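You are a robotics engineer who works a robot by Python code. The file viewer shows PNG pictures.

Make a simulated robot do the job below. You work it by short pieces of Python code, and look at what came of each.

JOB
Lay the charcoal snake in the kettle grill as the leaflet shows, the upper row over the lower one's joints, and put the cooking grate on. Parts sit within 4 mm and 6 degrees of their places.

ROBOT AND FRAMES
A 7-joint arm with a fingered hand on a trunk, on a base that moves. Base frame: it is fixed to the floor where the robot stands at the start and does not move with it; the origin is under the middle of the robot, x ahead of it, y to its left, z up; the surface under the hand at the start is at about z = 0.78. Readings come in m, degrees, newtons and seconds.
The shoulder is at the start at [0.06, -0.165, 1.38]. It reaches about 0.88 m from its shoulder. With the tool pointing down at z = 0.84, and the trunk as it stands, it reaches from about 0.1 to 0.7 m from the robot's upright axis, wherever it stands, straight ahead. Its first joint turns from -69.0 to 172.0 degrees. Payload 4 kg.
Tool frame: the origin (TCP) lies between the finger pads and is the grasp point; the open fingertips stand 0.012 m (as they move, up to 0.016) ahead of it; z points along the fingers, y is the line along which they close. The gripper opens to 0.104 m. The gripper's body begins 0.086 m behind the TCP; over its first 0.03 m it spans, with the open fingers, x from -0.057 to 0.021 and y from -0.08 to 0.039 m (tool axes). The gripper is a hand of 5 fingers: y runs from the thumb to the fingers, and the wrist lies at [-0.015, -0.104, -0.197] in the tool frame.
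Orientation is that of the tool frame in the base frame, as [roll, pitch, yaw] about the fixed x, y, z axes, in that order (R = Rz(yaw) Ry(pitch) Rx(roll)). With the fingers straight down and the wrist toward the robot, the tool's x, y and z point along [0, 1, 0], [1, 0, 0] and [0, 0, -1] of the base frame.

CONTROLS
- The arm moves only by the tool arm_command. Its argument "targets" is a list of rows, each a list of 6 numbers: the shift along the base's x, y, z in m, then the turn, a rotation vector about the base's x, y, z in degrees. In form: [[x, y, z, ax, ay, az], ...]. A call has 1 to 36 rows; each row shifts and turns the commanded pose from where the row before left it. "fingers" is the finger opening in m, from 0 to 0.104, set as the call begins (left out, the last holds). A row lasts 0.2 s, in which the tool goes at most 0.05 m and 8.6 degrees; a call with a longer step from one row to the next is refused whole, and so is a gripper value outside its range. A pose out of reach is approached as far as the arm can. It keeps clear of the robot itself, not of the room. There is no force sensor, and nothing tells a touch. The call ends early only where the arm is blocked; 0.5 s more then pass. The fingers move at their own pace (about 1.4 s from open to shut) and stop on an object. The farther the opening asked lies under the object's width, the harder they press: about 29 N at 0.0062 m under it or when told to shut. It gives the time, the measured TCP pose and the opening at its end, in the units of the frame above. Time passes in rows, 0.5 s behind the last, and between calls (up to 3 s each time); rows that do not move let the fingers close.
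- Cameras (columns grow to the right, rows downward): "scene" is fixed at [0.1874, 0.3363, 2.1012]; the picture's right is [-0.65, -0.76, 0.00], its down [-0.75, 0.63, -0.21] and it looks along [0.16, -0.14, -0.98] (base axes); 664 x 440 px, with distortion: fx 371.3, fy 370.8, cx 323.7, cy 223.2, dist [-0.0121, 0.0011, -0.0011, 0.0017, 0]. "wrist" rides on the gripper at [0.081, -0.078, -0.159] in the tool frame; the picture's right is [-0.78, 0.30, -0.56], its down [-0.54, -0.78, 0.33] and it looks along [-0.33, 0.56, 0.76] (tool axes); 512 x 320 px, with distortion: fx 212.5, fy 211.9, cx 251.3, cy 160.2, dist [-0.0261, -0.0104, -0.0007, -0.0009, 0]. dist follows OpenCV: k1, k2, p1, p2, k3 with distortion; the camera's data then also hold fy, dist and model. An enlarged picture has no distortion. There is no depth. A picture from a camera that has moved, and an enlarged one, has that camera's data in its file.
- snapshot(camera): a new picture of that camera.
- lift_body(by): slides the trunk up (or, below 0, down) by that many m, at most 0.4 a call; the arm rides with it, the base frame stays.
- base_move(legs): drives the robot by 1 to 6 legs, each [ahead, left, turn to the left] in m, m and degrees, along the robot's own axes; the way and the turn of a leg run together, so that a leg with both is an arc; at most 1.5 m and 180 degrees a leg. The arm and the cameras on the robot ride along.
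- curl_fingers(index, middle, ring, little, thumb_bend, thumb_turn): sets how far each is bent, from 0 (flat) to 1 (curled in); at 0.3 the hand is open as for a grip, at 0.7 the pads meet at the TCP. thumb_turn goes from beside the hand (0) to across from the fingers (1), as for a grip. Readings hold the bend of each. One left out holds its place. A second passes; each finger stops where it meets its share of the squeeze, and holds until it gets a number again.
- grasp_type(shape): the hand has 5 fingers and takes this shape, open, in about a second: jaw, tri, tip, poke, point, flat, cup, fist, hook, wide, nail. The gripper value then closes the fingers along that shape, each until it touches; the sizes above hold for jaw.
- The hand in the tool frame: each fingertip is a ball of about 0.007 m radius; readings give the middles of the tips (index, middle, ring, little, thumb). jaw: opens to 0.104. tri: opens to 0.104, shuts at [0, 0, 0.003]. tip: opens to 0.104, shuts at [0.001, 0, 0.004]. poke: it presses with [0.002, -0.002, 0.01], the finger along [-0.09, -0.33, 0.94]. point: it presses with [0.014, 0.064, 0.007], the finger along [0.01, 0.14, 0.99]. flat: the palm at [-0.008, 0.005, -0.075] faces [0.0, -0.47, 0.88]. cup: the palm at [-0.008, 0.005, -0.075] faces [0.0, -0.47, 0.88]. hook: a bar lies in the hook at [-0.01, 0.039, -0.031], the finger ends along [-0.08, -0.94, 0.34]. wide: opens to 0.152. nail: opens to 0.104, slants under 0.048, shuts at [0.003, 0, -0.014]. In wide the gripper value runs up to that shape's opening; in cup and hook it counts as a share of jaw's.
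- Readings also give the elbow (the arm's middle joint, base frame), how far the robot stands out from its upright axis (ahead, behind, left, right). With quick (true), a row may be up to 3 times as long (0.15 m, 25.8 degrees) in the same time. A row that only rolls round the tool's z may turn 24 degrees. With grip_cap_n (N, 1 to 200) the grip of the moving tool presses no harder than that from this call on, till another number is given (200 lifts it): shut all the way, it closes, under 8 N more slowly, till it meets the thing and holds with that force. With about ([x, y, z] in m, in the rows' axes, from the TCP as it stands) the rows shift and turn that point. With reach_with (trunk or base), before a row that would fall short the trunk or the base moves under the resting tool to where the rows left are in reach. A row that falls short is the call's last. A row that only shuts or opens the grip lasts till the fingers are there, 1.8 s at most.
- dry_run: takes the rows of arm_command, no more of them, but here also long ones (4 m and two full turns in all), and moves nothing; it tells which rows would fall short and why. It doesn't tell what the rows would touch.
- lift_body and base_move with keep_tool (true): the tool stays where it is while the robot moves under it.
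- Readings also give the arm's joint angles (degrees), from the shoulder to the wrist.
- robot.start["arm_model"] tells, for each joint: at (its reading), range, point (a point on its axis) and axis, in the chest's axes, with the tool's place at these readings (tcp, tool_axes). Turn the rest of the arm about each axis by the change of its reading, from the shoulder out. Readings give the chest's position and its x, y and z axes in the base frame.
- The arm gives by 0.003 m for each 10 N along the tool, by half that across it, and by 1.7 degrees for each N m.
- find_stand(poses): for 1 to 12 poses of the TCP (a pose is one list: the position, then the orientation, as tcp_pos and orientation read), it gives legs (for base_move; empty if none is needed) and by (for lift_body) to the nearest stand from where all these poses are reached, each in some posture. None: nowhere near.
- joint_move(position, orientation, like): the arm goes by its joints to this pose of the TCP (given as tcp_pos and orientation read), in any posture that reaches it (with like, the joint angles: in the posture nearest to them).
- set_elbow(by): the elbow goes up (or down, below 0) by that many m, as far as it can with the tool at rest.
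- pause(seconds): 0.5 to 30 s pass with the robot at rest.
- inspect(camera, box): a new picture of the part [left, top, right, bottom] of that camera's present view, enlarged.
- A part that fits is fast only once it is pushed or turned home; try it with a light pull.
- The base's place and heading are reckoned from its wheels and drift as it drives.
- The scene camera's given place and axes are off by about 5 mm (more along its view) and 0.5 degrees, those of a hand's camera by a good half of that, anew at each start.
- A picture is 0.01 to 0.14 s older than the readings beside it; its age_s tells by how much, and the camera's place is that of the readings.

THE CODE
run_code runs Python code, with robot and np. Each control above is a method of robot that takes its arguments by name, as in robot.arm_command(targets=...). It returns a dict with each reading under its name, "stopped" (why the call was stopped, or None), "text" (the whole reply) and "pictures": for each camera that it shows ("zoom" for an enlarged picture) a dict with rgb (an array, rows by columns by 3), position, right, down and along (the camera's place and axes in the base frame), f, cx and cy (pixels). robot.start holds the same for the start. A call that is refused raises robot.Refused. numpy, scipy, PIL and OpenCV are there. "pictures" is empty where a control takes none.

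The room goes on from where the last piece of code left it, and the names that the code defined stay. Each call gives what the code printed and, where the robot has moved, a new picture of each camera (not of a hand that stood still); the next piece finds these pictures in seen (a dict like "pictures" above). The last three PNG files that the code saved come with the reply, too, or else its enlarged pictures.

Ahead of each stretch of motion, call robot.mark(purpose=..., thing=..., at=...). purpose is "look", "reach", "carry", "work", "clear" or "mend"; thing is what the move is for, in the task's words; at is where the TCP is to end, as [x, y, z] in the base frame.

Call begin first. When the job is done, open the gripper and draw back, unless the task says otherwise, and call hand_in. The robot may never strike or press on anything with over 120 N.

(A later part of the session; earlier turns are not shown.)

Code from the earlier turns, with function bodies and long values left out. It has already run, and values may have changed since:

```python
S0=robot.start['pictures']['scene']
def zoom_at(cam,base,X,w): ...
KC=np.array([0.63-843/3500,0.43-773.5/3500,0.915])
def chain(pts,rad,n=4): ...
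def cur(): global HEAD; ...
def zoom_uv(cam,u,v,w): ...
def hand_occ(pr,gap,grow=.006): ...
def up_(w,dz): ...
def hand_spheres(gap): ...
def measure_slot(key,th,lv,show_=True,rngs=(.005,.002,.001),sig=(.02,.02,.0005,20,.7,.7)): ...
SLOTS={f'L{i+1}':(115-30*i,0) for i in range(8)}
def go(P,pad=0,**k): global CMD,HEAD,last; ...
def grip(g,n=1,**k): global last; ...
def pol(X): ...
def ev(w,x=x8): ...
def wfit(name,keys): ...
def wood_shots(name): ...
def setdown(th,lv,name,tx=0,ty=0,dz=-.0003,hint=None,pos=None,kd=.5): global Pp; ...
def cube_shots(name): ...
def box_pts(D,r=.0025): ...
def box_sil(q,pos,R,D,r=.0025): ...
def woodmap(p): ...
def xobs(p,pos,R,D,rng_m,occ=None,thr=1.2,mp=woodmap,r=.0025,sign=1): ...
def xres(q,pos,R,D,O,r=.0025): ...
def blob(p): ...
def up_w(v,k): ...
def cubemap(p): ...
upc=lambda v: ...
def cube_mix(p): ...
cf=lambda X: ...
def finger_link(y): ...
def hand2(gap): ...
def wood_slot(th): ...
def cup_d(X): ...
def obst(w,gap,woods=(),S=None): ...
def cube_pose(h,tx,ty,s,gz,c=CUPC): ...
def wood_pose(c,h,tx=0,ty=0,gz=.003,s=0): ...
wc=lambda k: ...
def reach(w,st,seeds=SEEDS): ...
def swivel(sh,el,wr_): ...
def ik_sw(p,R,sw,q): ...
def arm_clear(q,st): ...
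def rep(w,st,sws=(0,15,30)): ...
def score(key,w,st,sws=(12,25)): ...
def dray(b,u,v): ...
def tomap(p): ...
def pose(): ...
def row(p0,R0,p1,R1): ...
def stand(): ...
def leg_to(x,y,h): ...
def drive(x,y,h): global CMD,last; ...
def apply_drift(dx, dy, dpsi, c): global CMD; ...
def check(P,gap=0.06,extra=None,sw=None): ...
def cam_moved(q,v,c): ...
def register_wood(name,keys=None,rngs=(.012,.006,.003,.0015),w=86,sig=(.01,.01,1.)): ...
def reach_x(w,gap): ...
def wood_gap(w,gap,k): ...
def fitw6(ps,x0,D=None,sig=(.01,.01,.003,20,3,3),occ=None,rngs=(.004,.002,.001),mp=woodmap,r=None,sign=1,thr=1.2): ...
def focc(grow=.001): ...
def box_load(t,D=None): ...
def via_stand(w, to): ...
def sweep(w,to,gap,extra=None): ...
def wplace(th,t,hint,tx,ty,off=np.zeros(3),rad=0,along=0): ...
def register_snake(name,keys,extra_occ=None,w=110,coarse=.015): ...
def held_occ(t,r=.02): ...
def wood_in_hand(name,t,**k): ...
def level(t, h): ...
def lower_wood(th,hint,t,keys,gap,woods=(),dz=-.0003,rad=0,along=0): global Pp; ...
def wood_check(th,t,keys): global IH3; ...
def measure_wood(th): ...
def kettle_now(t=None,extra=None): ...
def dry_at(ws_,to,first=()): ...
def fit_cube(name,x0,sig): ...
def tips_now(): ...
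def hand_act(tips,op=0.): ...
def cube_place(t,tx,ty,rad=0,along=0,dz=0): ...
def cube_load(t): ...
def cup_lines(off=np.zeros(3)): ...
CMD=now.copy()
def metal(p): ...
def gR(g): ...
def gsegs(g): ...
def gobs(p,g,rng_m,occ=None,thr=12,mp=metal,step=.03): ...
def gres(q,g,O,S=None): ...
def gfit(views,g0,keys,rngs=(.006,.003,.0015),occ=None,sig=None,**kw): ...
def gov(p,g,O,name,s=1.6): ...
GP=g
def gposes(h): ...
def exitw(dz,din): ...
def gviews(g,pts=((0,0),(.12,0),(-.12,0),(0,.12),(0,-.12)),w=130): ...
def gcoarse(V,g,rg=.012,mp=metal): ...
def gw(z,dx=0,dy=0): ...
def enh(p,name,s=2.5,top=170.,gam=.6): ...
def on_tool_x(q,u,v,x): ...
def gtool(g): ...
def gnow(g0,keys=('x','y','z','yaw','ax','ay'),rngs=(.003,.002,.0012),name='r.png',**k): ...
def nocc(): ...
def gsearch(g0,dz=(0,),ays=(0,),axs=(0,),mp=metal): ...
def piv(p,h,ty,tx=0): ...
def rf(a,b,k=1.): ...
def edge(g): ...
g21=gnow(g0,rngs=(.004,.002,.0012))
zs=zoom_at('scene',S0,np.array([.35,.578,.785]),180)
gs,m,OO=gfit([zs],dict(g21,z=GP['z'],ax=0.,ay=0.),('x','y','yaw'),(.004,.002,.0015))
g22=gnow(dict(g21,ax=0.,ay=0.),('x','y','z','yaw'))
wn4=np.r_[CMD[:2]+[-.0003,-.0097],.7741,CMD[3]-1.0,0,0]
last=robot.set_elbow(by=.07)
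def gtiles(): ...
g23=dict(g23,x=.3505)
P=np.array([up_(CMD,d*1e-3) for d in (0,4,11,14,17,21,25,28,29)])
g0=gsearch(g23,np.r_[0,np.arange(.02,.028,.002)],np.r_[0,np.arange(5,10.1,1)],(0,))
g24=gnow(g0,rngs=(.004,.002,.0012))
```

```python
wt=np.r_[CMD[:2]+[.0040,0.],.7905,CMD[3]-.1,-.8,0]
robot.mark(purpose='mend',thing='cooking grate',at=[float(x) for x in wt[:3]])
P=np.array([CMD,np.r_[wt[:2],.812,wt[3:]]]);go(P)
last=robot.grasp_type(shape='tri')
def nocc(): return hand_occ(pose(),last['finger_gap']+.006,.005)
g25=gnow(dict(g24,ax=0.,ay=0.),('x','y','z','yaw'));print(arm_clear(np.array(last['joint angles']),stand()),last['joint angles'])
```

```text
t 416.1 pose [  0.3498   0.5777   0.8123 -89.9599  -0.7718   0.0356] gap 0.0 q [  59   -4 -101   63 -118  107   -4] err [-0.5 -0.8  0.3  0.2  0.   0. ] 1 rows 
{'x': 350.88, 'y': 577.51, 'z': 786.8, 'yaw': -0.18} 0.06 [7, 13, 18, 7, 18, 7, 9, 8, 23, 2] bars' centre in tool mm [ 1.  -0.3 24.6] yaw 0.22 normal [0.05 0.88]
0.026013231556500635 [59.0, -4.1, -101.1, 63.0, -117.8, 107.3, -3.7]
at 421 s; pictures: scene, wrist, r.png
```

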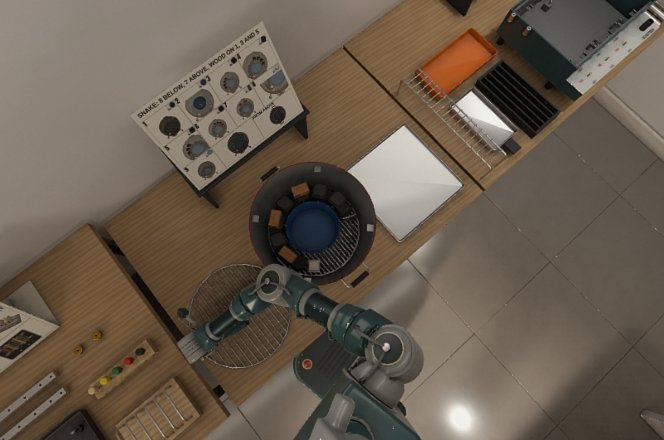

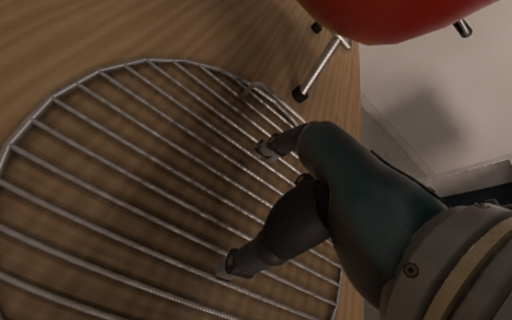

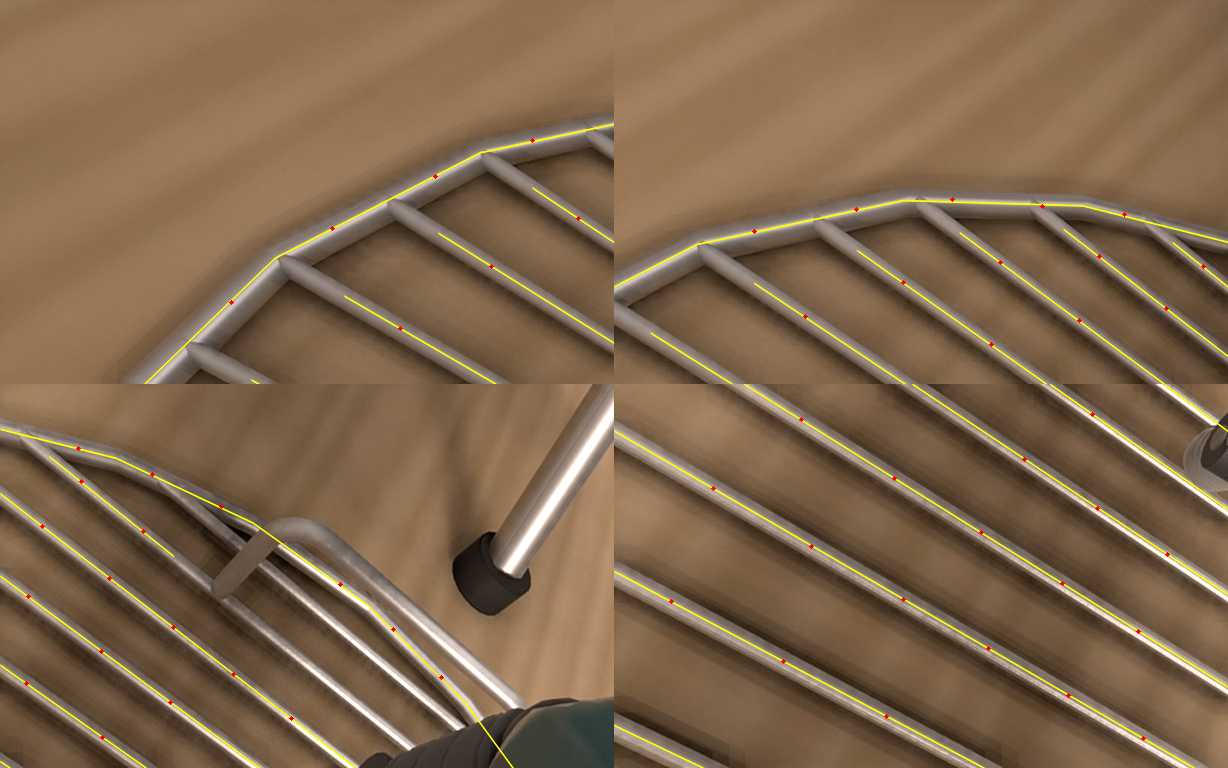

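```python
w1=CMD+[.0007,0,-.003,-.1,-.5,0];w2=np.r_[w1[:2],.7902,w1[3:]]
P=np.array([CMD+(w1-CMD)*t for t in (0,.33,.67,1)]+[np.r_[w1[:2],z,w1[3:]] for z in (.802,.796,.792,.7902)])
go(P,fingers=.050,grip_cap_n=25)
def st_():
    f=np.array(last['fingertips'])*1e3;print('   ',last['clock'],'gap',last['finger_gap'],'tips',f[0],f[1],f[4],'dist-gap',round((f[0,1]+f[1,1])/2-f[4,1]-last['finger_gap']*1e3,1),last['bend'])
st_();g26=gnow(g25,('x','y','z','yaw'));print(arm_clear(np.array(last['joint angles']),stand()))
grip(0.,4);st_();g27=gnow(g26,('x','y','z','yaw'))
```

```text
t 424.9 pose [  0.3507   0.5778   0.7922 -90.4776  -1.1445   0.1329] gap 0.0489 q [  56   -5  -99   58 -122  107   -6] err [-0.2 -0.5  2.  -0.3  0.1  0.1] 7 rows 
    424.9 gap 0.0489 tips [ 9.4 32.8  3.9] [-8.7 31.6  2.5] [  0.5 -31.1   2.3] dist-gap 14.4 [0.51, 0.51, 0.95, 0.96, 0.52, 1.0]
{'x': 350.73, 'y': 577.67, 'z': 785.71, 'yaw': -0.19} 0.06 [8, 15, 19, 6, 15, 5, 8, 7, 18, 2] bars' centre in tool mm [0.  0.  5.5] yaw -0.29 normal [0.13 1.14]
0.013944534249559229
t 426.1 gap 0.0427 err [-0.6  0.6  2.6 -0.2  0.1  0.1] tips [0.0094, 0.028, 0.004] [-0.009, 0.0281, 0.0036] [0.0005, -0.0293, 0.0024] 
    426.1 gap 0.0427 tips [ 9.4 28.   4. ] [-9.  28.1  3.6] [  0.5 -29.3   2.4] dist-gap 14.6 [0.54, 0.54, 0.97, 0.98, 0.54, 1.0]
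{'x': 350.1, 'y': 577.89, 'z': 786.57, 'yaw': -0.21} 0.06 [7, 15, 20, 5, 15, 5, 8, 7, 18, 2] bars' centre in tool mm [-0.1  0.8  5.6] yaw -0.25 normal [0.15 1.18]
at 426 s; pictures: scene, wrist, r.png
```

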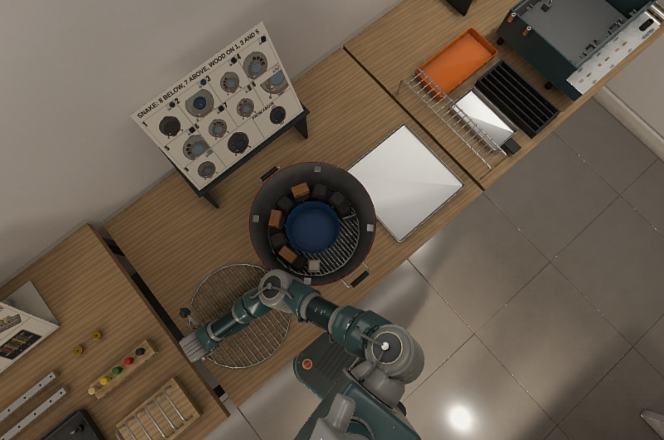

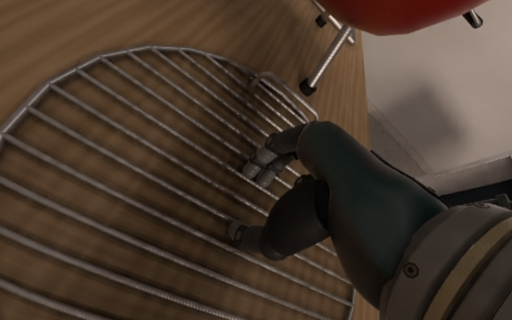

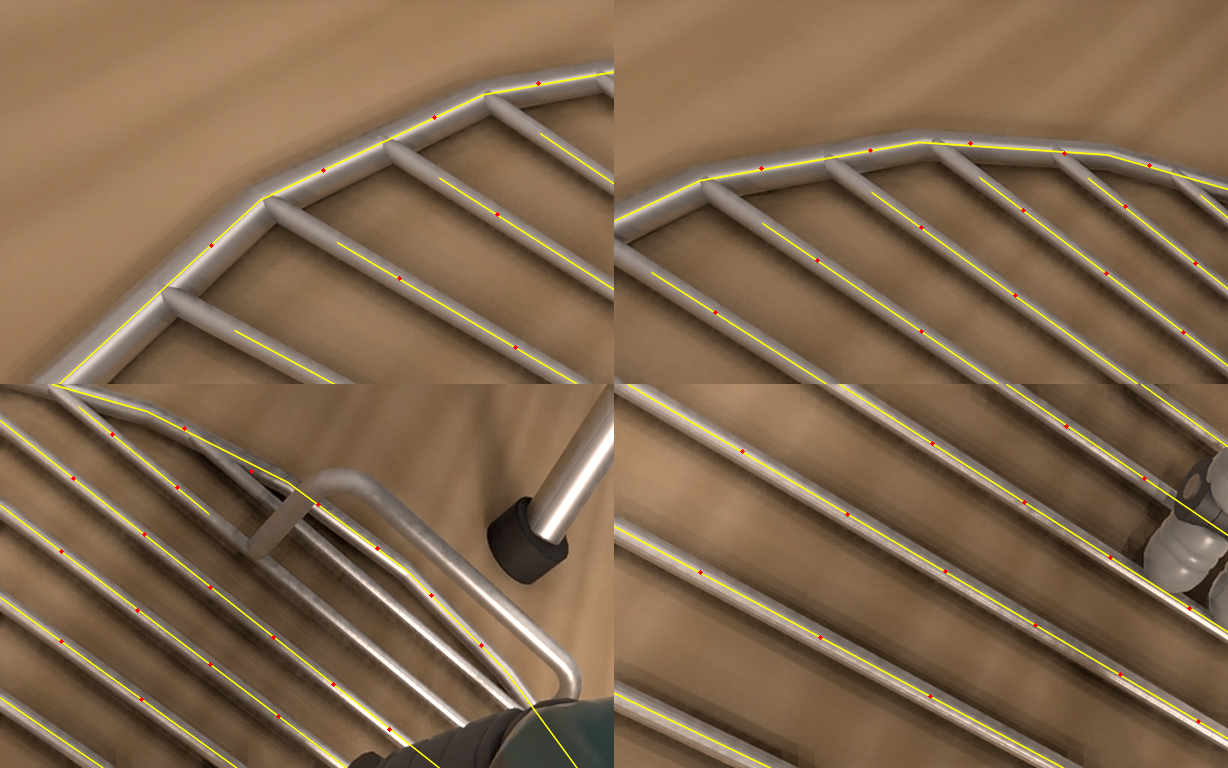

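```python
robot.mark(purpose='carry',thing='cooking grate',at=[float(KC[0]),float(KC[1]),1.032])
wt0=CMD.copy()
P=np.array([up_(CMD,d*.0005) for d in range(6)]);go(P);CMD=P[-1].copy();st_()
g28=gnow(g27,rngs=(.002,.0012));edge(g28)
```

```text
t 427.6 pose [  0.3499   0.5798   0.7935 -90.4901  -1.436    0.0781] gap 0.0408 q [  56   -6  -99   58 -122  107   -6] err [-0.9  1.6  0.4 -0.2 -0.2  0. ] 5 rows 
    427.6 gap 0.0408 tips [ 7.9 27.1  4. ] [-9.1 28.   4.4] [  0.4 -28.1   3.3] dist-gap 14.8 [0.54, 0.54, 0.97, 0.98, 0.54, 1.0]
{'x': 349.91, 'y': 578.57, 'z': 786.36, 'yaw': -0.16, 'ax': 0.04, 'ay': -0.13} 0.06 [7, 15, 20, 5, 15, 5, 8, 7, 18, 2] bars' centre in tool mm [-0.   1.1  6.2] yaw -0.33 normal [-0.05  1.48]
low edge above table mm 0.3
at 428 s; pictures: scene, wrist, r.png
```

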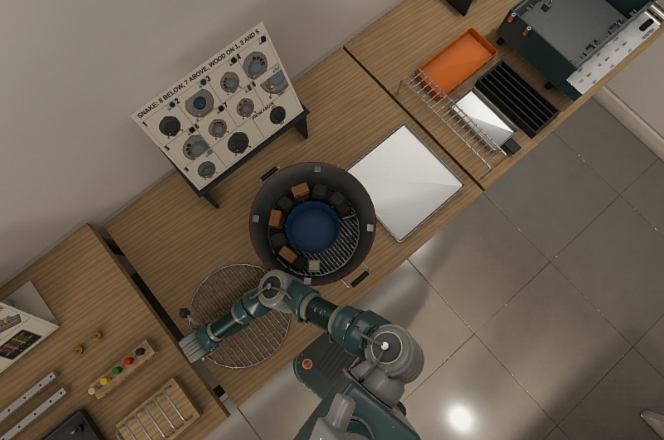

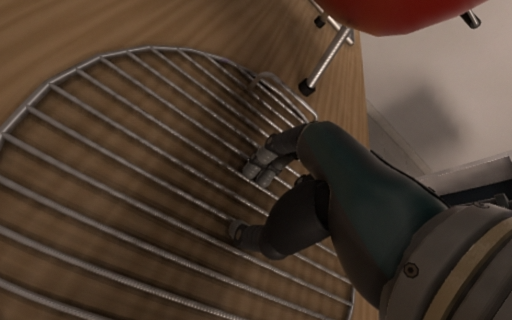

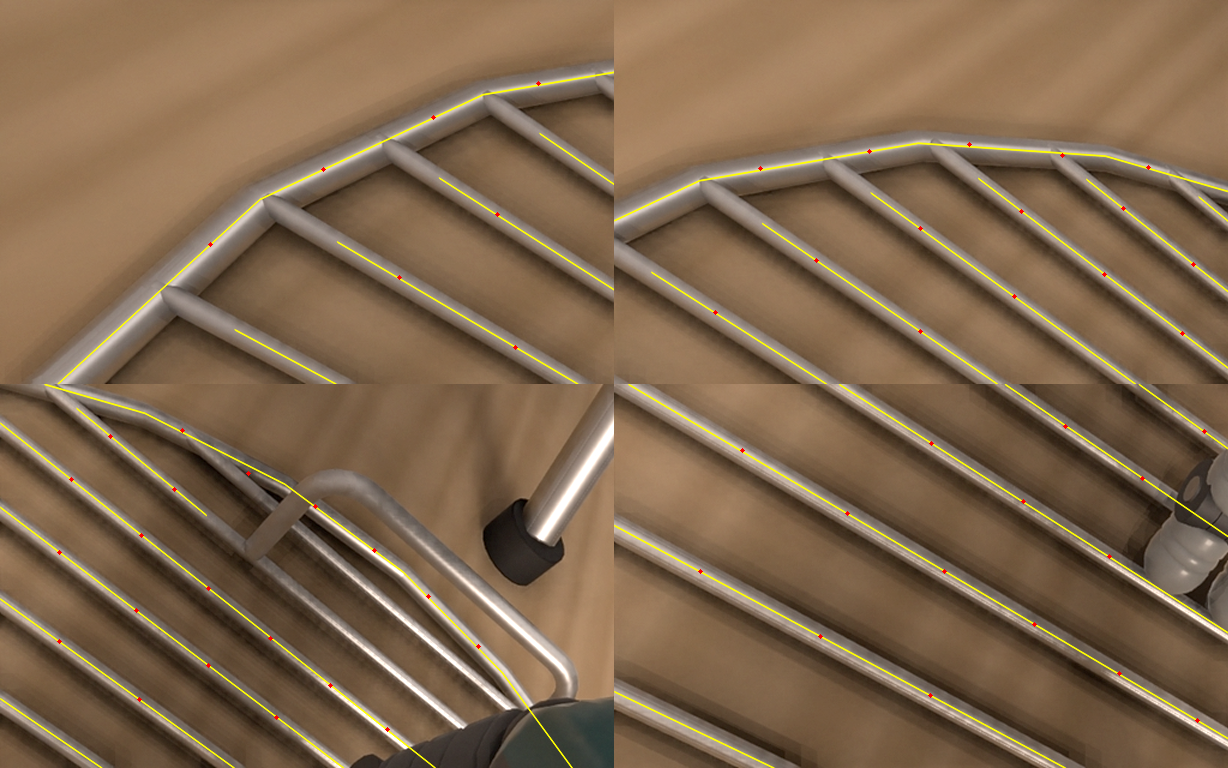

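```python
P=np.array([up_(CMD,d*.0005) for d in range(5)]);go(P);CMD=P[-1].copy();st_()
g29=gnow(g28,rngs=(.003,.002,.0012));edge(g29)
```

```text
t 429.0 pose [  0.3495   0.5792   0.7954 -90.4314  -1.4239  -0.0274] gap 0.0368 q [  56   -6  -99   58 -122  107   -6] err [-1.3  1.   0.4 -0.2 -0.2 -0.1] 4 rows 
    429.0 gap 0.0368 tips [ 7.8 23.7  4.3] [-8.7 26.3  3.5] [  0.5 -22.9   2.3] dist-gap 11.1 [0.57, 0.56, 0.98, 0.99, 0.57, 1.0]
{'x': 349.81, 'y': 578.03, 'z': 786.21, 'yaw': -0.17, 'ax': 0.02, 'ay': -0.04} 0.06 [8, 15, 20, 6, 15, 5, 9, 7, 20, 2] bars' centre in tool mm [0.3 1.  8.3] yaw -0.26 normal [-0.07  1.45]
low edge above table mm 0.4
at 429 s; pictures: scene, wrist, r.png
```

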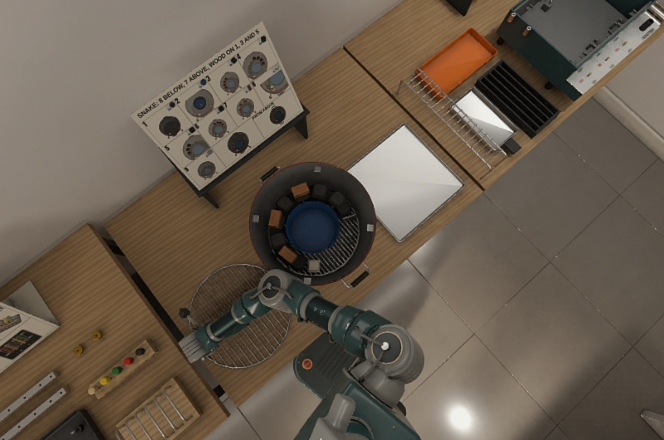

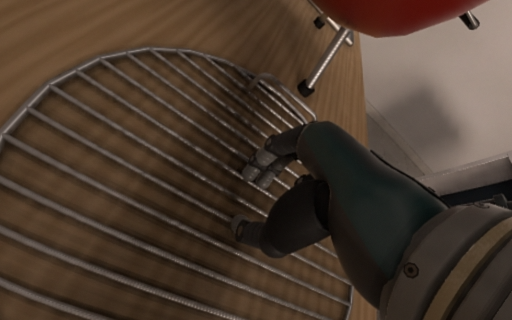

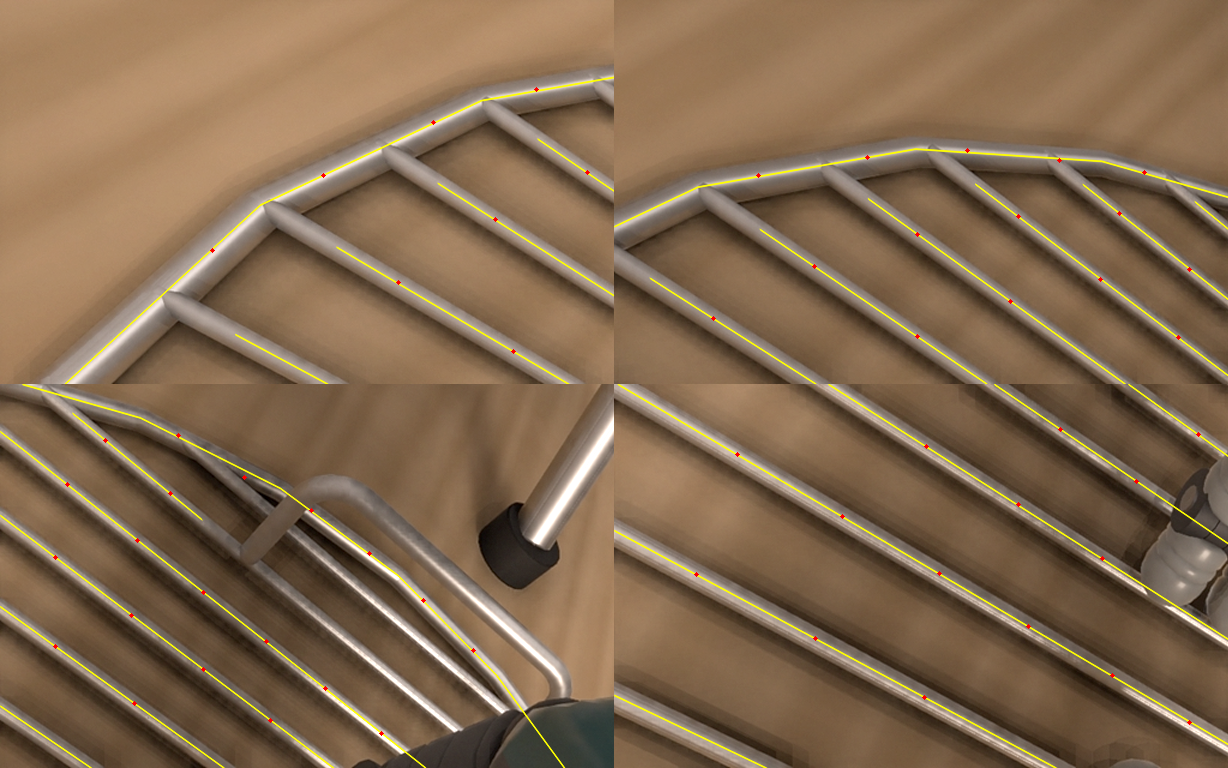

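```python
wn5=np.r_[wn4[:2]+[-.0002,.0002],.7743,wn4[3]-.1,0,0]
robot.mark(purpose='mend',thing='cooking grate',at=[float(x) for x in wn5[:3]])
P=np.array([CMD,np.r_[CMD[:2],.802,CMD[3:]],np.r_[wn5[:2],.811,wn5[3:]]]);go(P,fingers=.048,grip_cap_n=20)
last=robot.grasp_type(shape='nail')
last=robot.set_elbow(by=.07)
def nocc():
    p0,R0=pose();T=np.array(last['fingertips']);i,t=T[0],T[4]
    F=chain([i,i+[0,.013,-.008],i+[0,.02,-.032],[.008,.028,-.078]],[.008,.009,.011,.013],4)+chain([t,t+[0,-.022,-.011],t+[0,-.012,-.05],[0,-.03,-.1]],[.008,.011,.014,.024],5)+chain([T[1],T[1]+[0,.012,.012],T[1]+[0,.035,.012]],[.009,.011,.012],4)+chain([T[2],T[2]+[0,.015,0],T[2]+[0,.035,-.015]],[.009,.011,.012],4)
    S=np.r_[np.array(F),hand_spheres(.05)[28:-6]];S[:,:3]=S[:,:3]@R0.T+p0;S[:,3]+=.002;return S
g30=gnow(dict(g29,ax=0.,ay=0.),('x','y','z','yaw'));print(cur()-CMD,arm_clear(np.array(last['joint angles']),stand()))
```

```text
t 429.9 pose [  0.3456   0.58     0.8092 -89.962    0.0648  -0.1995] gap 0.0464 q [  57   -3  -98   64 -121  109   -4] err [-0.4  1.2 -1.8  0.2  0.1 -0.2] 2 rows 
{'x': 350.86, 'y': 577.35, 'z': 785.37, 'yaw': -0.19} 0.08 [8, 17, 19, 8, 18, 7, 7, 0, 23, 1] bars' centre in tool mm [ 5.7  1.7 22.4] yaw 0.25 normal [-0.13 -0.06]
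[-0.0007 -0.     -0.0018  0.1553  0.0422 -0.0908] 0.07744664259636355
at 436 s; pictures: scene, wrist, r.png
```

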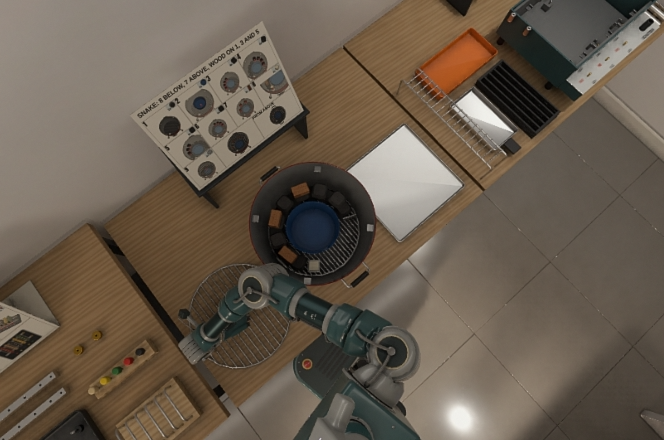

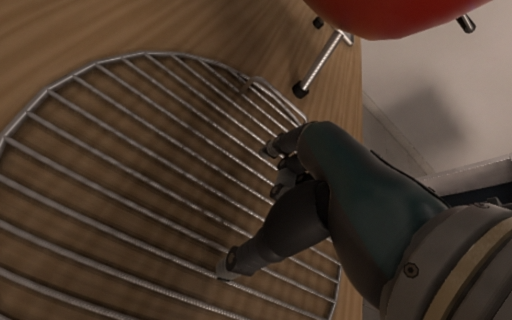

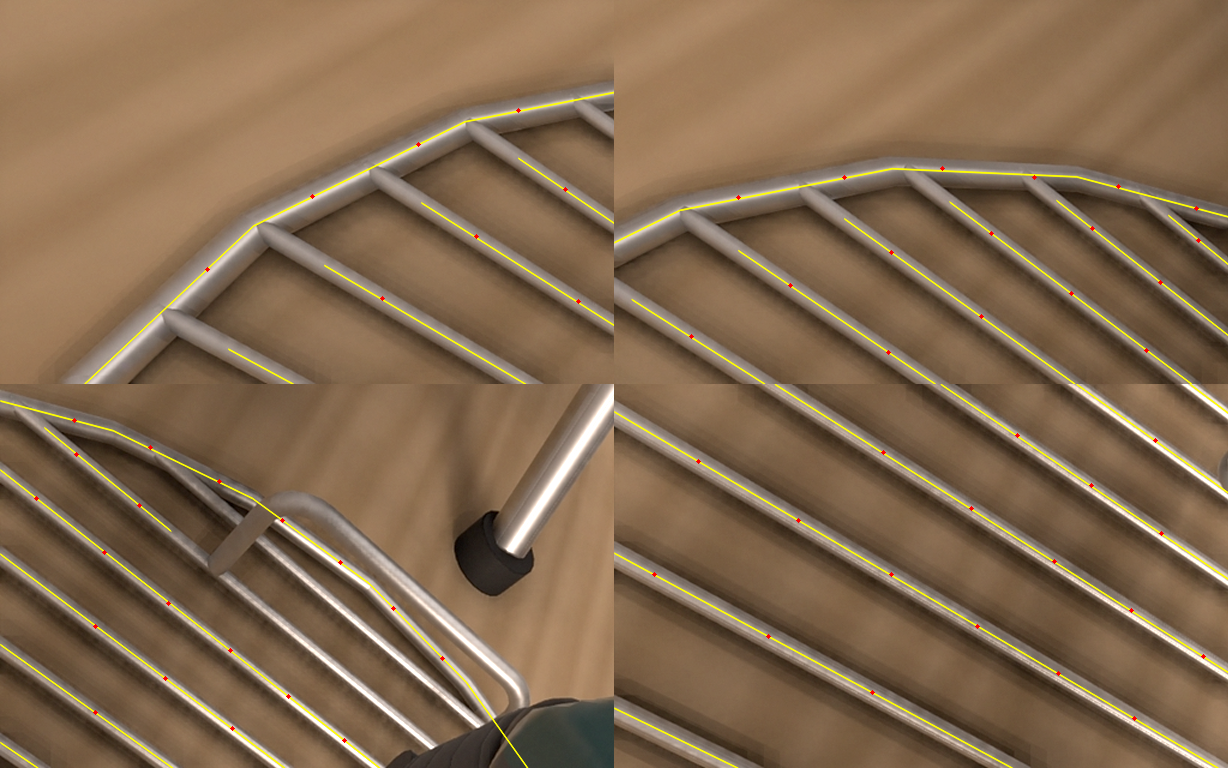

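```python
w1=np.r_[CMD[:2]+[.0011,-.0012],.805,CMD[3]-.1,0,0]
P=np.array([CMD+(w1-CMD)*t for t in (0,.3,.65,1)]+[np.r_[w1[:2],z,w1[3:]] for z in (.794,.784,.778,.7743)])
go(P,fingers=.047);st_();g31=gnow(g30,('x','y','z','yaw'))
grip(0.,1);st_()
robot.mark(purpose='carry',thing='cooking grate',at=[float(KC[0]-.004),float(KC[1]),1.015])
wg5=CMD.copy()
P=np.array([up_(CMD,d*.0005) for d in range(5)]);go(P);CMD=P[-1].copy();st_()
g32=gnow(g31,rngs=(.003,.002,.0012));edge(g32)
```

```text
t 440.2 pose [  0.3478   0.5784   0.7747 -90.3556   0.3683   0.1265] gap 0.0462 q [  60   -7 -111   57 -111   98   -4] err [ 0.7  0.5  0.4 -0.2  0.4  0.1] 7 rows 
    440.2 gap 0.0462 tips [  1.   29.5 -14. ] [ -8.4  -3.8 -47. ] [  0.2 -30.4 -14.9] dist-gap -2.9 [0.61, 0.93, 0.95, 0.96, 0.4, 1.0]
{'x': 352.65, 'y': 577.43, 'z': 785.26, 'yaw': -0.69} 0.12 [7, 16, 19, 4, 12, 4, 7, 6, 13, 2] bars' centre in tool mm [  4.9   0.8 -11.5] yaw 0.34 normal [ 0.13 -0.37]
t 441.3 gap 0.042 err [ 0.8  0.5  0.2 -0.2  0.1  0.1] tips [0.0005, 0.0276, -0.0146] [-0.0087, -0.0033, -0.0509] [0.0014, -0.029, -0.0155] 
    441.3 gap 0.042 tips [  0.5  27.6 -14.6] [ -8.7  -3.3 -50.9] [  1.4 -29.  -15.5] dist-gap -0.9 [0.63, 0.95, 0.97, 0.98, 0.42, 1.0]
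t 442.6 pose [  0.3477   0.5785   0.7755 -90.3823   0.012    0.0772] gap 0.041 q [  57   -6 -104   57 -118  102   -5] err [ 0.4  0.6 -0.9 -0.1 -0.1  0.1] 4 rows 
    442.6 gap 0.041 tips [  1.4  27.6 -13. ] [ -8.9  -2.2 -56.3] [  1.3 -28.6 -15.1] dist-gap 0.3 [0.63, 0.99, 1.0, 1.0, 0.43, 1.0]
{'x': 351.15, 'y': 577.3, 'z': 785.86, 'yaw': -0.16, 'ax': -0.04, 'ay': -0.1} 0.05 [7, 16, 18, 4, 11, 4, 6, 7, 13, 1] bars' centre in tool mm [  3.5   1.2 -11.4] yaw -0.22 normal [-0.02 -0.05]
low edge above table mm -0.2
at 443 s; pictures: scene, wrist, r.png
```

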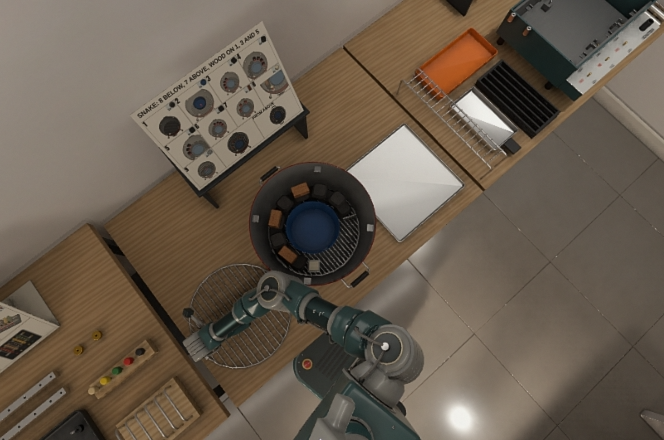

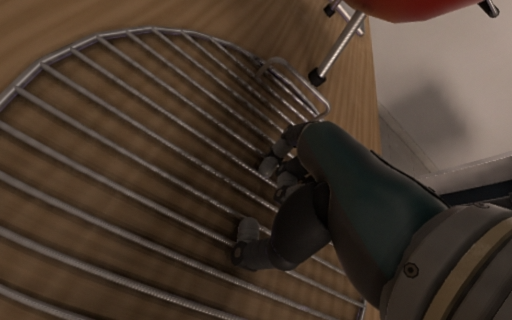

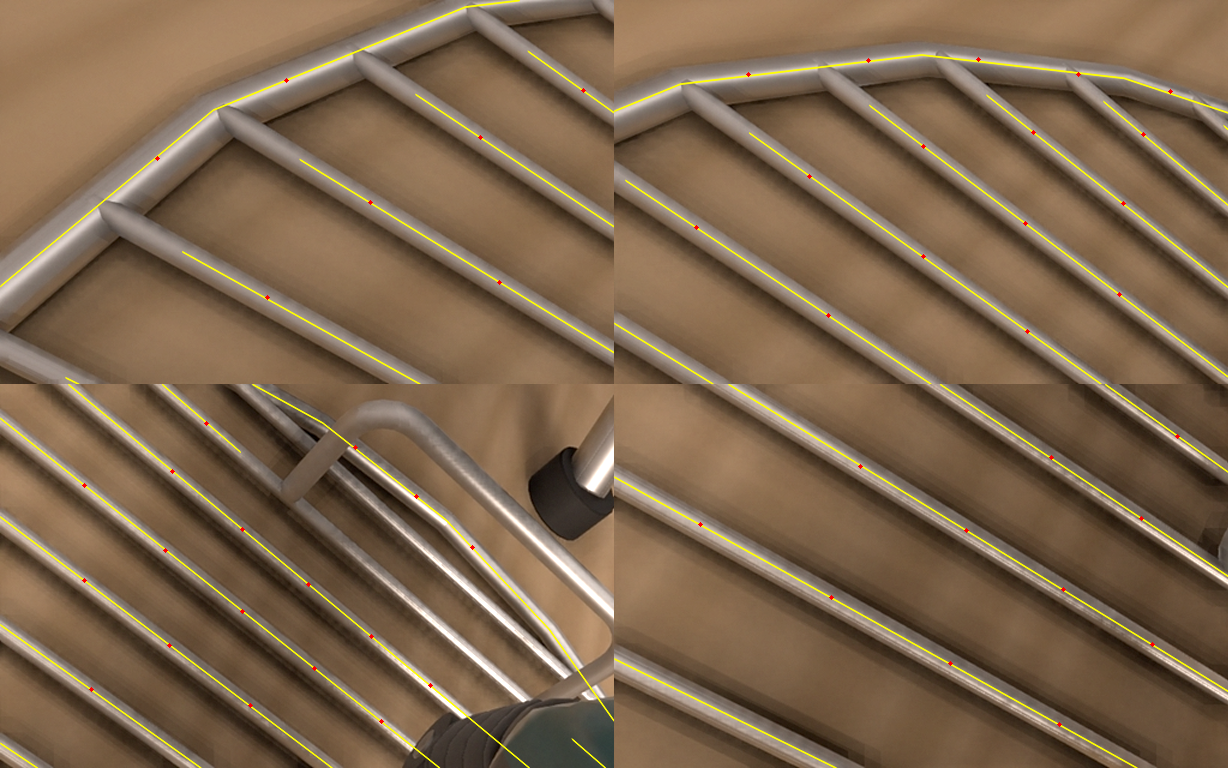

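```python
P=np.array([up_(CMD,d*1e-3) for d in (0,.5,1,1.6,2.4,3.5,5,7.5,11,15,19,23,26,27)]);go(P);st_()
g0=gsearch(g32,np.r_[0,np.arange(.02,.028,.002)],np.r_[0,np.arange(5,10.1,1)],(0,))
g33=gnow(g0,rngs=(.004,.002,.0012));edge(g33)
```

```text
t 445.7 pose [  0.3475   0.5783   0.8026 -90.469   -0.1003   0.0208] gap 0.0381 q [  57   -4 -100   63 -120  107   -4] err [ 0.3  0.4 -0.8 -0.2 -0.2 -0. ] 13 rows 
    445.7 gap 0.0381 tips [  1.8  27.4 -12.9] [ -8.7  -1.9 -57.4] [  1.4 -27.9 -14. ] dist-gap 2.6 [0.63, 1.0, 1.0, 1.0, 0.44, 1.0]
{'x': 351.1, 'y': 576.98, 'z': 811.5, 'yaw': -0.2, 'ax': -0.9, 'ay': 8.19} 0.06 [8, 16, 21, 5, 13, 5, 6, 6, 17, 1] bars' centre in tool mm [ 3.6  1.3 -9.9] yaw -0.21 normal [ 8.17 -0.87]
low edge above table mm 1.0
at 446 s; pictures: scene, wrist, r.png
```

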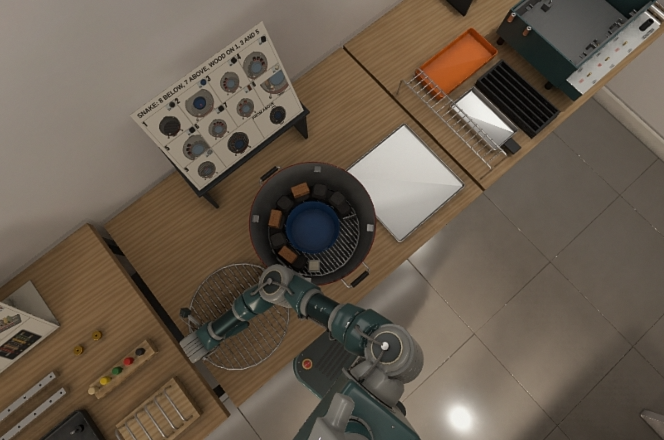

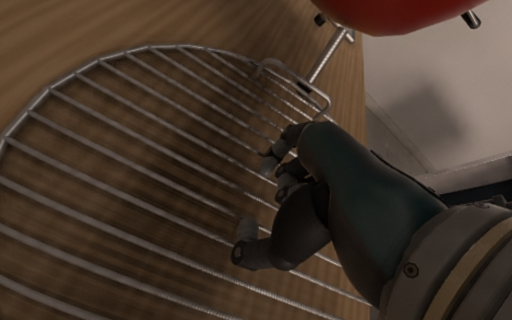

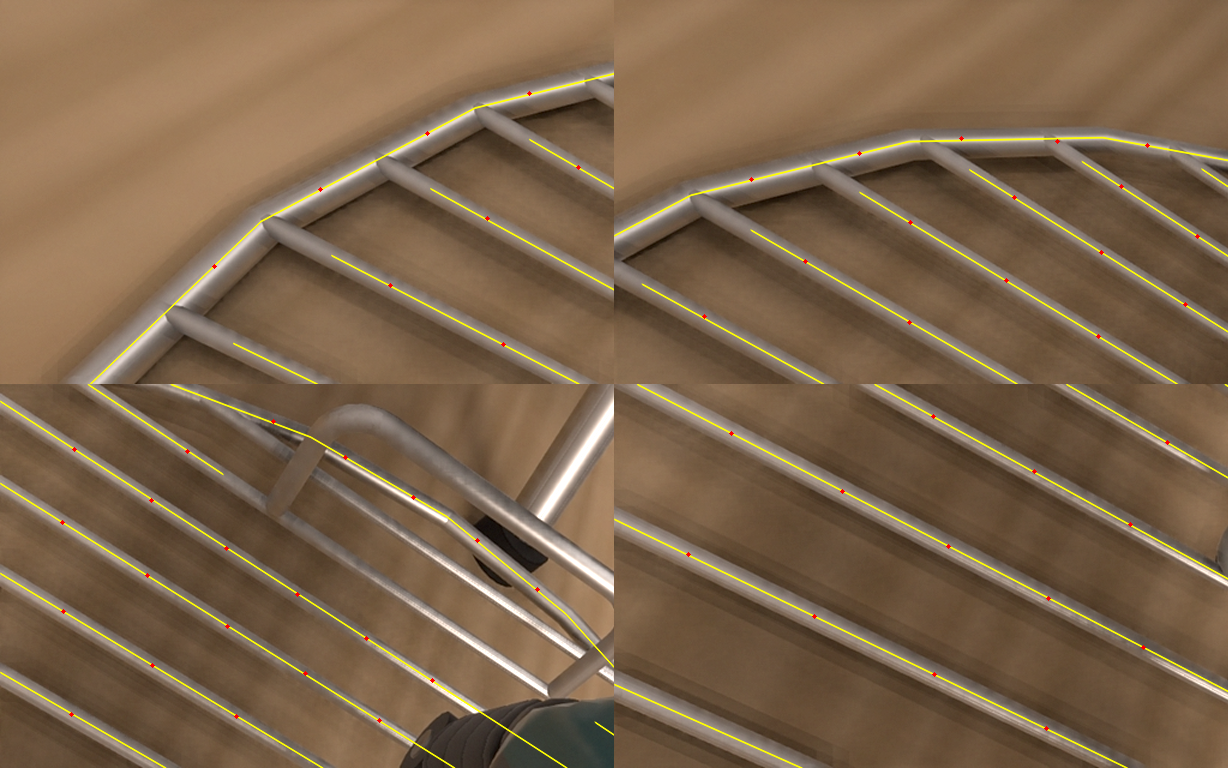

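```python
for i in range(5):
    last=robot.curl_fingers(ring=.81);f=last['fingertips'];print(last['clock'],last['finger_gap'],last['bend'],f[0],f[2],f[4])
    if last['finger_gap']<.035 or f[2][2]>-.028: break
g34=gnow(g33,rngs=(.006,.003,.002,.0012));edge(g34)
```

```text
446.6 0.0408 [0.63, 1.0, 0.93, 1.0, 0.43, 1.0] [0.0018, 0.0274, -0.0129] [-0.0248, -0.0072, -0.0513] [0.0014, -0.0279, -0.014]
447.5 0.0408 [0.63, 1.0, 0.89, 1.0, 0.43, 1.0] [0.0018, 0.0274, -0.0129] [-0.0248, -0.0113, -0.0441] [0.0014, -0.0279, -0.014]
448.4 0.0408 [0.63, 1.0, 0.86, 1.0, 0.43, 1.0] [0.0018, 0.0274, -0.0129] [-0.0247, -0.0135, -0.0364] [0.0014, -0.0279, -0.014]
449.3 0.0408 [0.63, 1.0, 0.84, 1.0, 0.43, 1.0] [0.0018, 0.0274, -0.0129] [-0.0257, -0.0132, -0.0304] [0.0014, -0.0279, -0.014]
450.2 0.0408 [0.63, 1.0, 0.82, 1.0, 0.43, 1.0] [0.0018, 0.0274, -0.0129] [-0.0247, -0.0133, -0.0234] [0.0007, -0.0281, -0.0127]
{'x': 351.0, 'y': 577.07, 'z': 811.12, 'yaw': -0.17, 'ax': -1.5, 'ay': 8.07} 0.07 [8, 16, 21, 5, 13, 5, 6, 6, 17, 1] bars' centre in tool mm [ 3.7  1.3 -9.6] yaw -0.19 normal [ 8.05 -1.47]
low edge above table mm 0.7
at 450 s; pictures: scene, wrist, r.png
```

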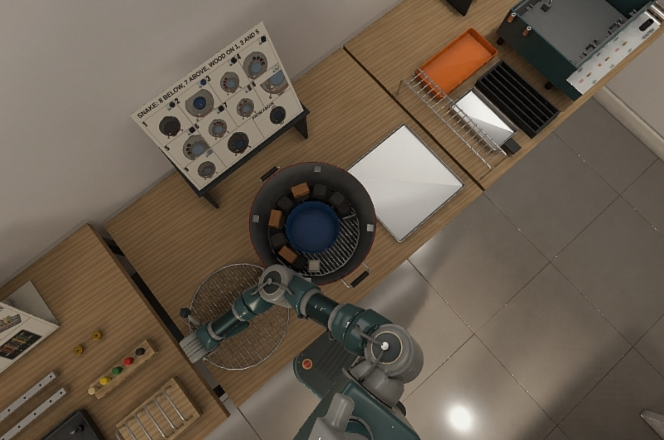

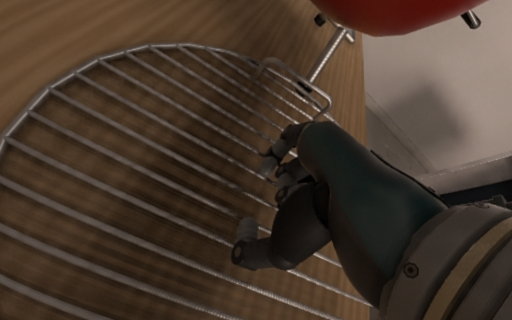

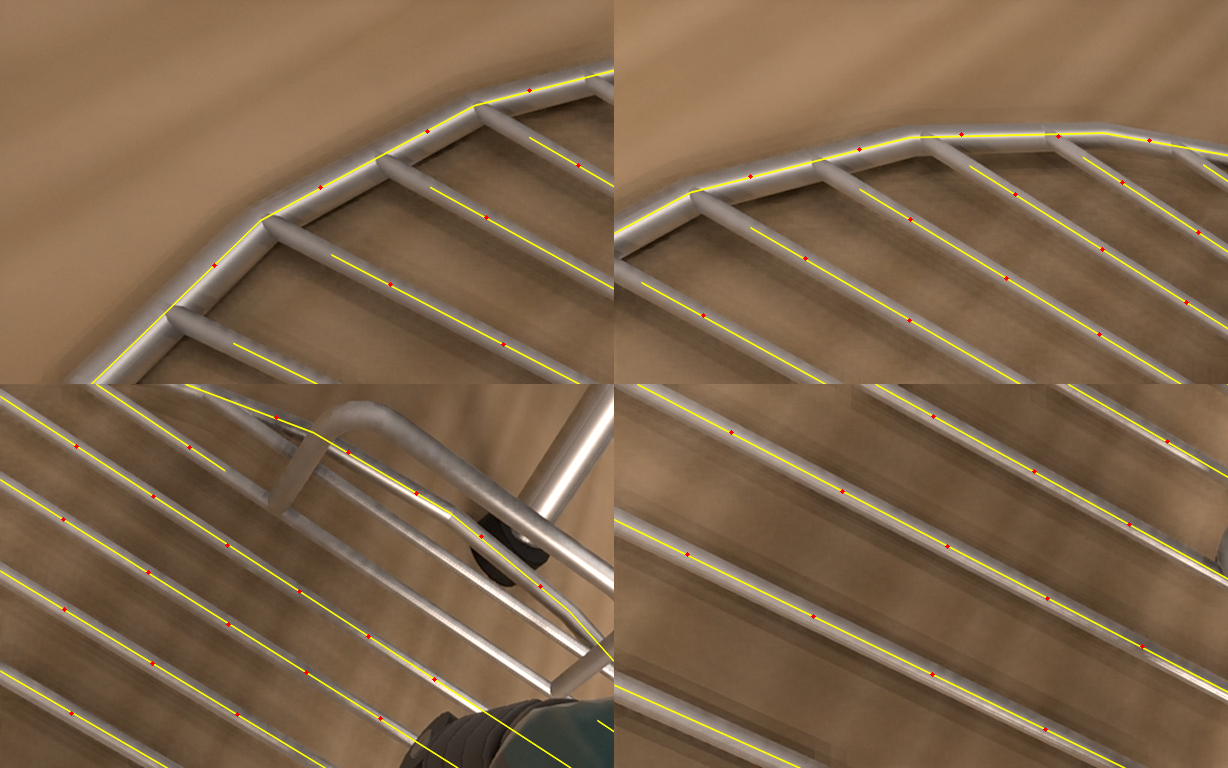

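```python
last=robot.curl_fingers(ring=.808);f=last['fingertips'];print(last['clock'],last['finger_gap'],last['bend'],f[0],f[2],f[4])
g0=gsearch(g34,np.r_[-.0255,0],np.r_[np.arange(-4,9.1,1)],(-3,-2,-1,0));print(g0['z'],g0['ay'],g0['ax'])
g35=gnow(g0,rngs=(.004,.002,.0012));edge(g35)
zt=zoom_uv('wrist',255,203,170);enh(zt,'b.png',2.5,100.)
```

```text
451.5 0.0405 [0.6, 1.0, 0.82, 1.0, 0.44, 1.0] [0.0002, 0.0308, -0.012] [-0.0237, -0.015, -0.0248] [0.0014, -0.0249, -0.0139]
0.8111198685600439 5.0 0
{'x': 350.71, 'y': 575.31, 'z': 810.91, 'yaw': -1.58, 'ax': -0.62, 'ay': 8.08} 0.07 [7, 16, 21, 6, 13, 5, 6, 6, 17, 1] bars' centre in tool mm [ 3.4  3.2 -9.3] yaw 1.18 normal [ 8.07 -0.6 ]
low edge above table mm 0.8
at 451 s; pictures: scene, wrist, r.png, b.png
```

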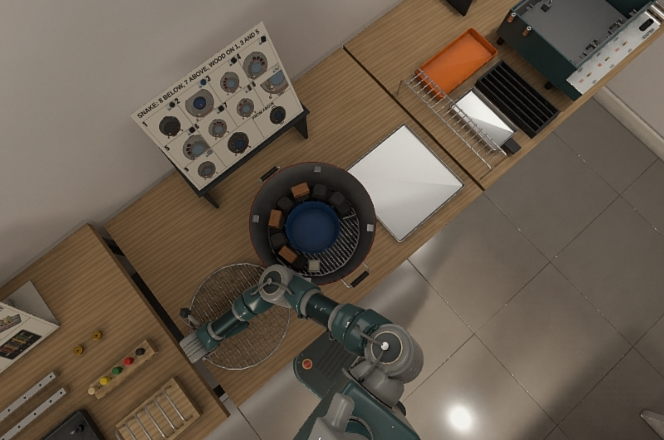

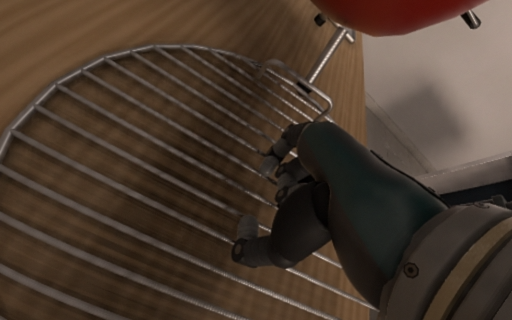

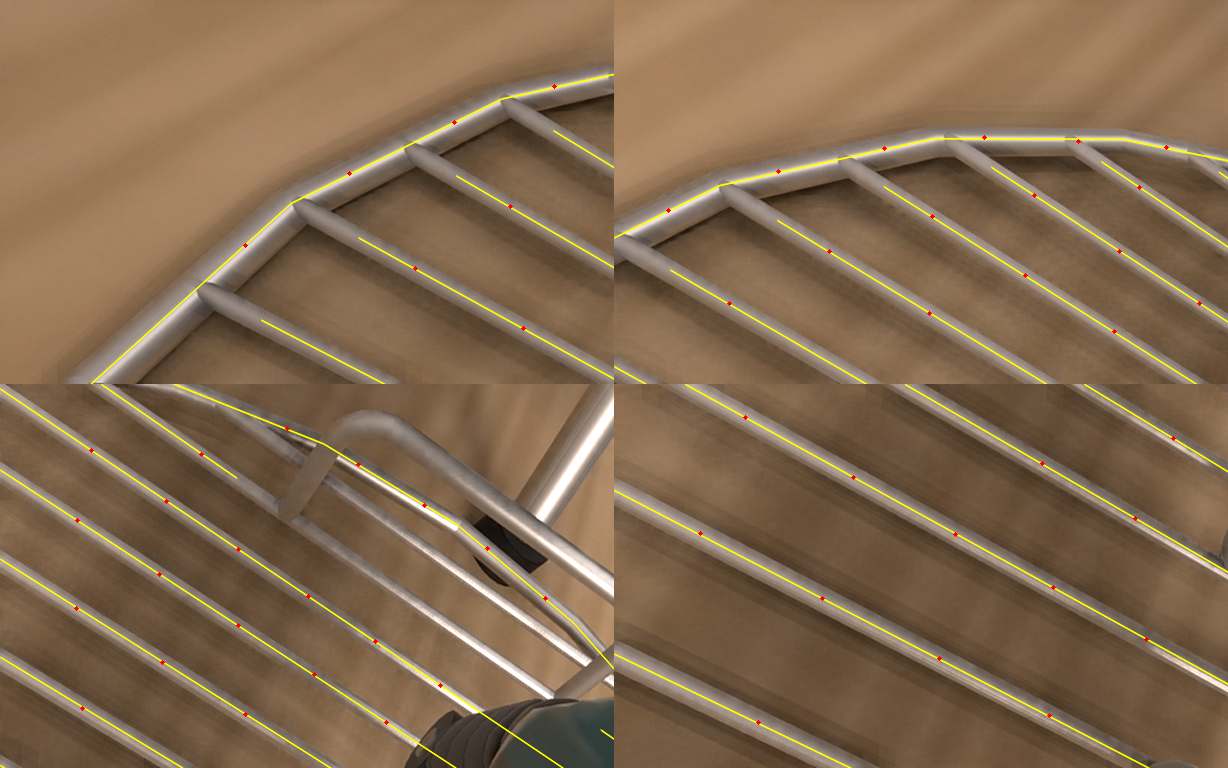

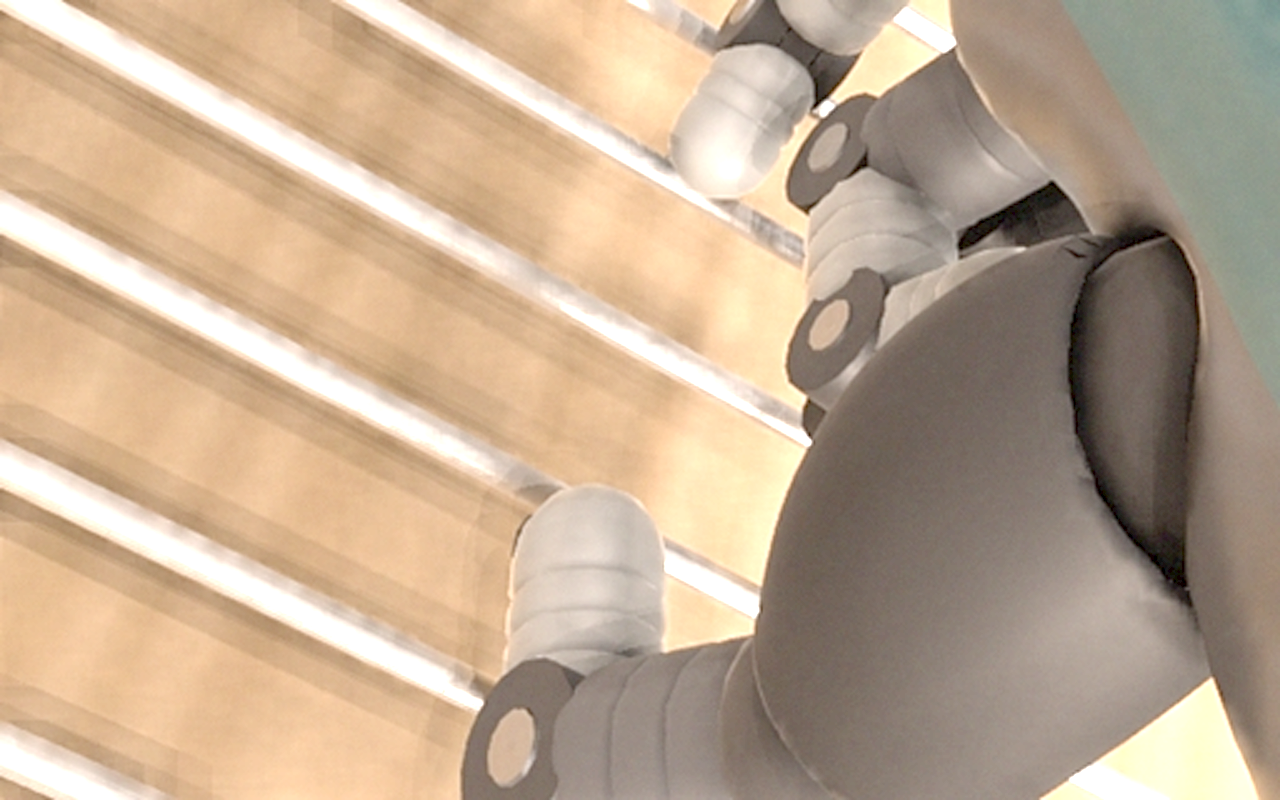

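```python
last=robot.arm_command(targets=[[0.]*6],grip_cap_n=200);f=last['fingertips'];print(last['clock'],last['shape'],last['finger_gap'],last['bend'],f[0],f[2],f[4])
g0=gsearch(g35,np.r_[-.0255,0],np.r_[np.arange(-4,9.1,1)],(-2,-1,0,1)) if last['finger_gap']<.035 else g35
g36=gnow(g0,rngs=(.006,.004,.002,.0012));edge(g36)
```

```text
452.2 fingers 0.0408 [0.59, 1.0, 0.8, 1.0, 0.43, 1.0] [0.0013, 0.0323, -0.0117] [-0.0253, -0.0118, -0.0205] [0.0, -0.0243, -0.0142]
{'x': 350.45, 'y': 573.09, 'z': 810.38, 'yaw': 0.07, 'ax': 0.59, 'ay': 7.42} 0.07 [7, 16, 21, 6, 13, 7, 6, 6, 18, 1] bars' centre in tool mm [ 3.2  5.3 -8.9] yaw -0.56 normal [7.41 0.55]
low edge above table mm 2.3
at 452 s; pictures: scene, wrist, r.png
```

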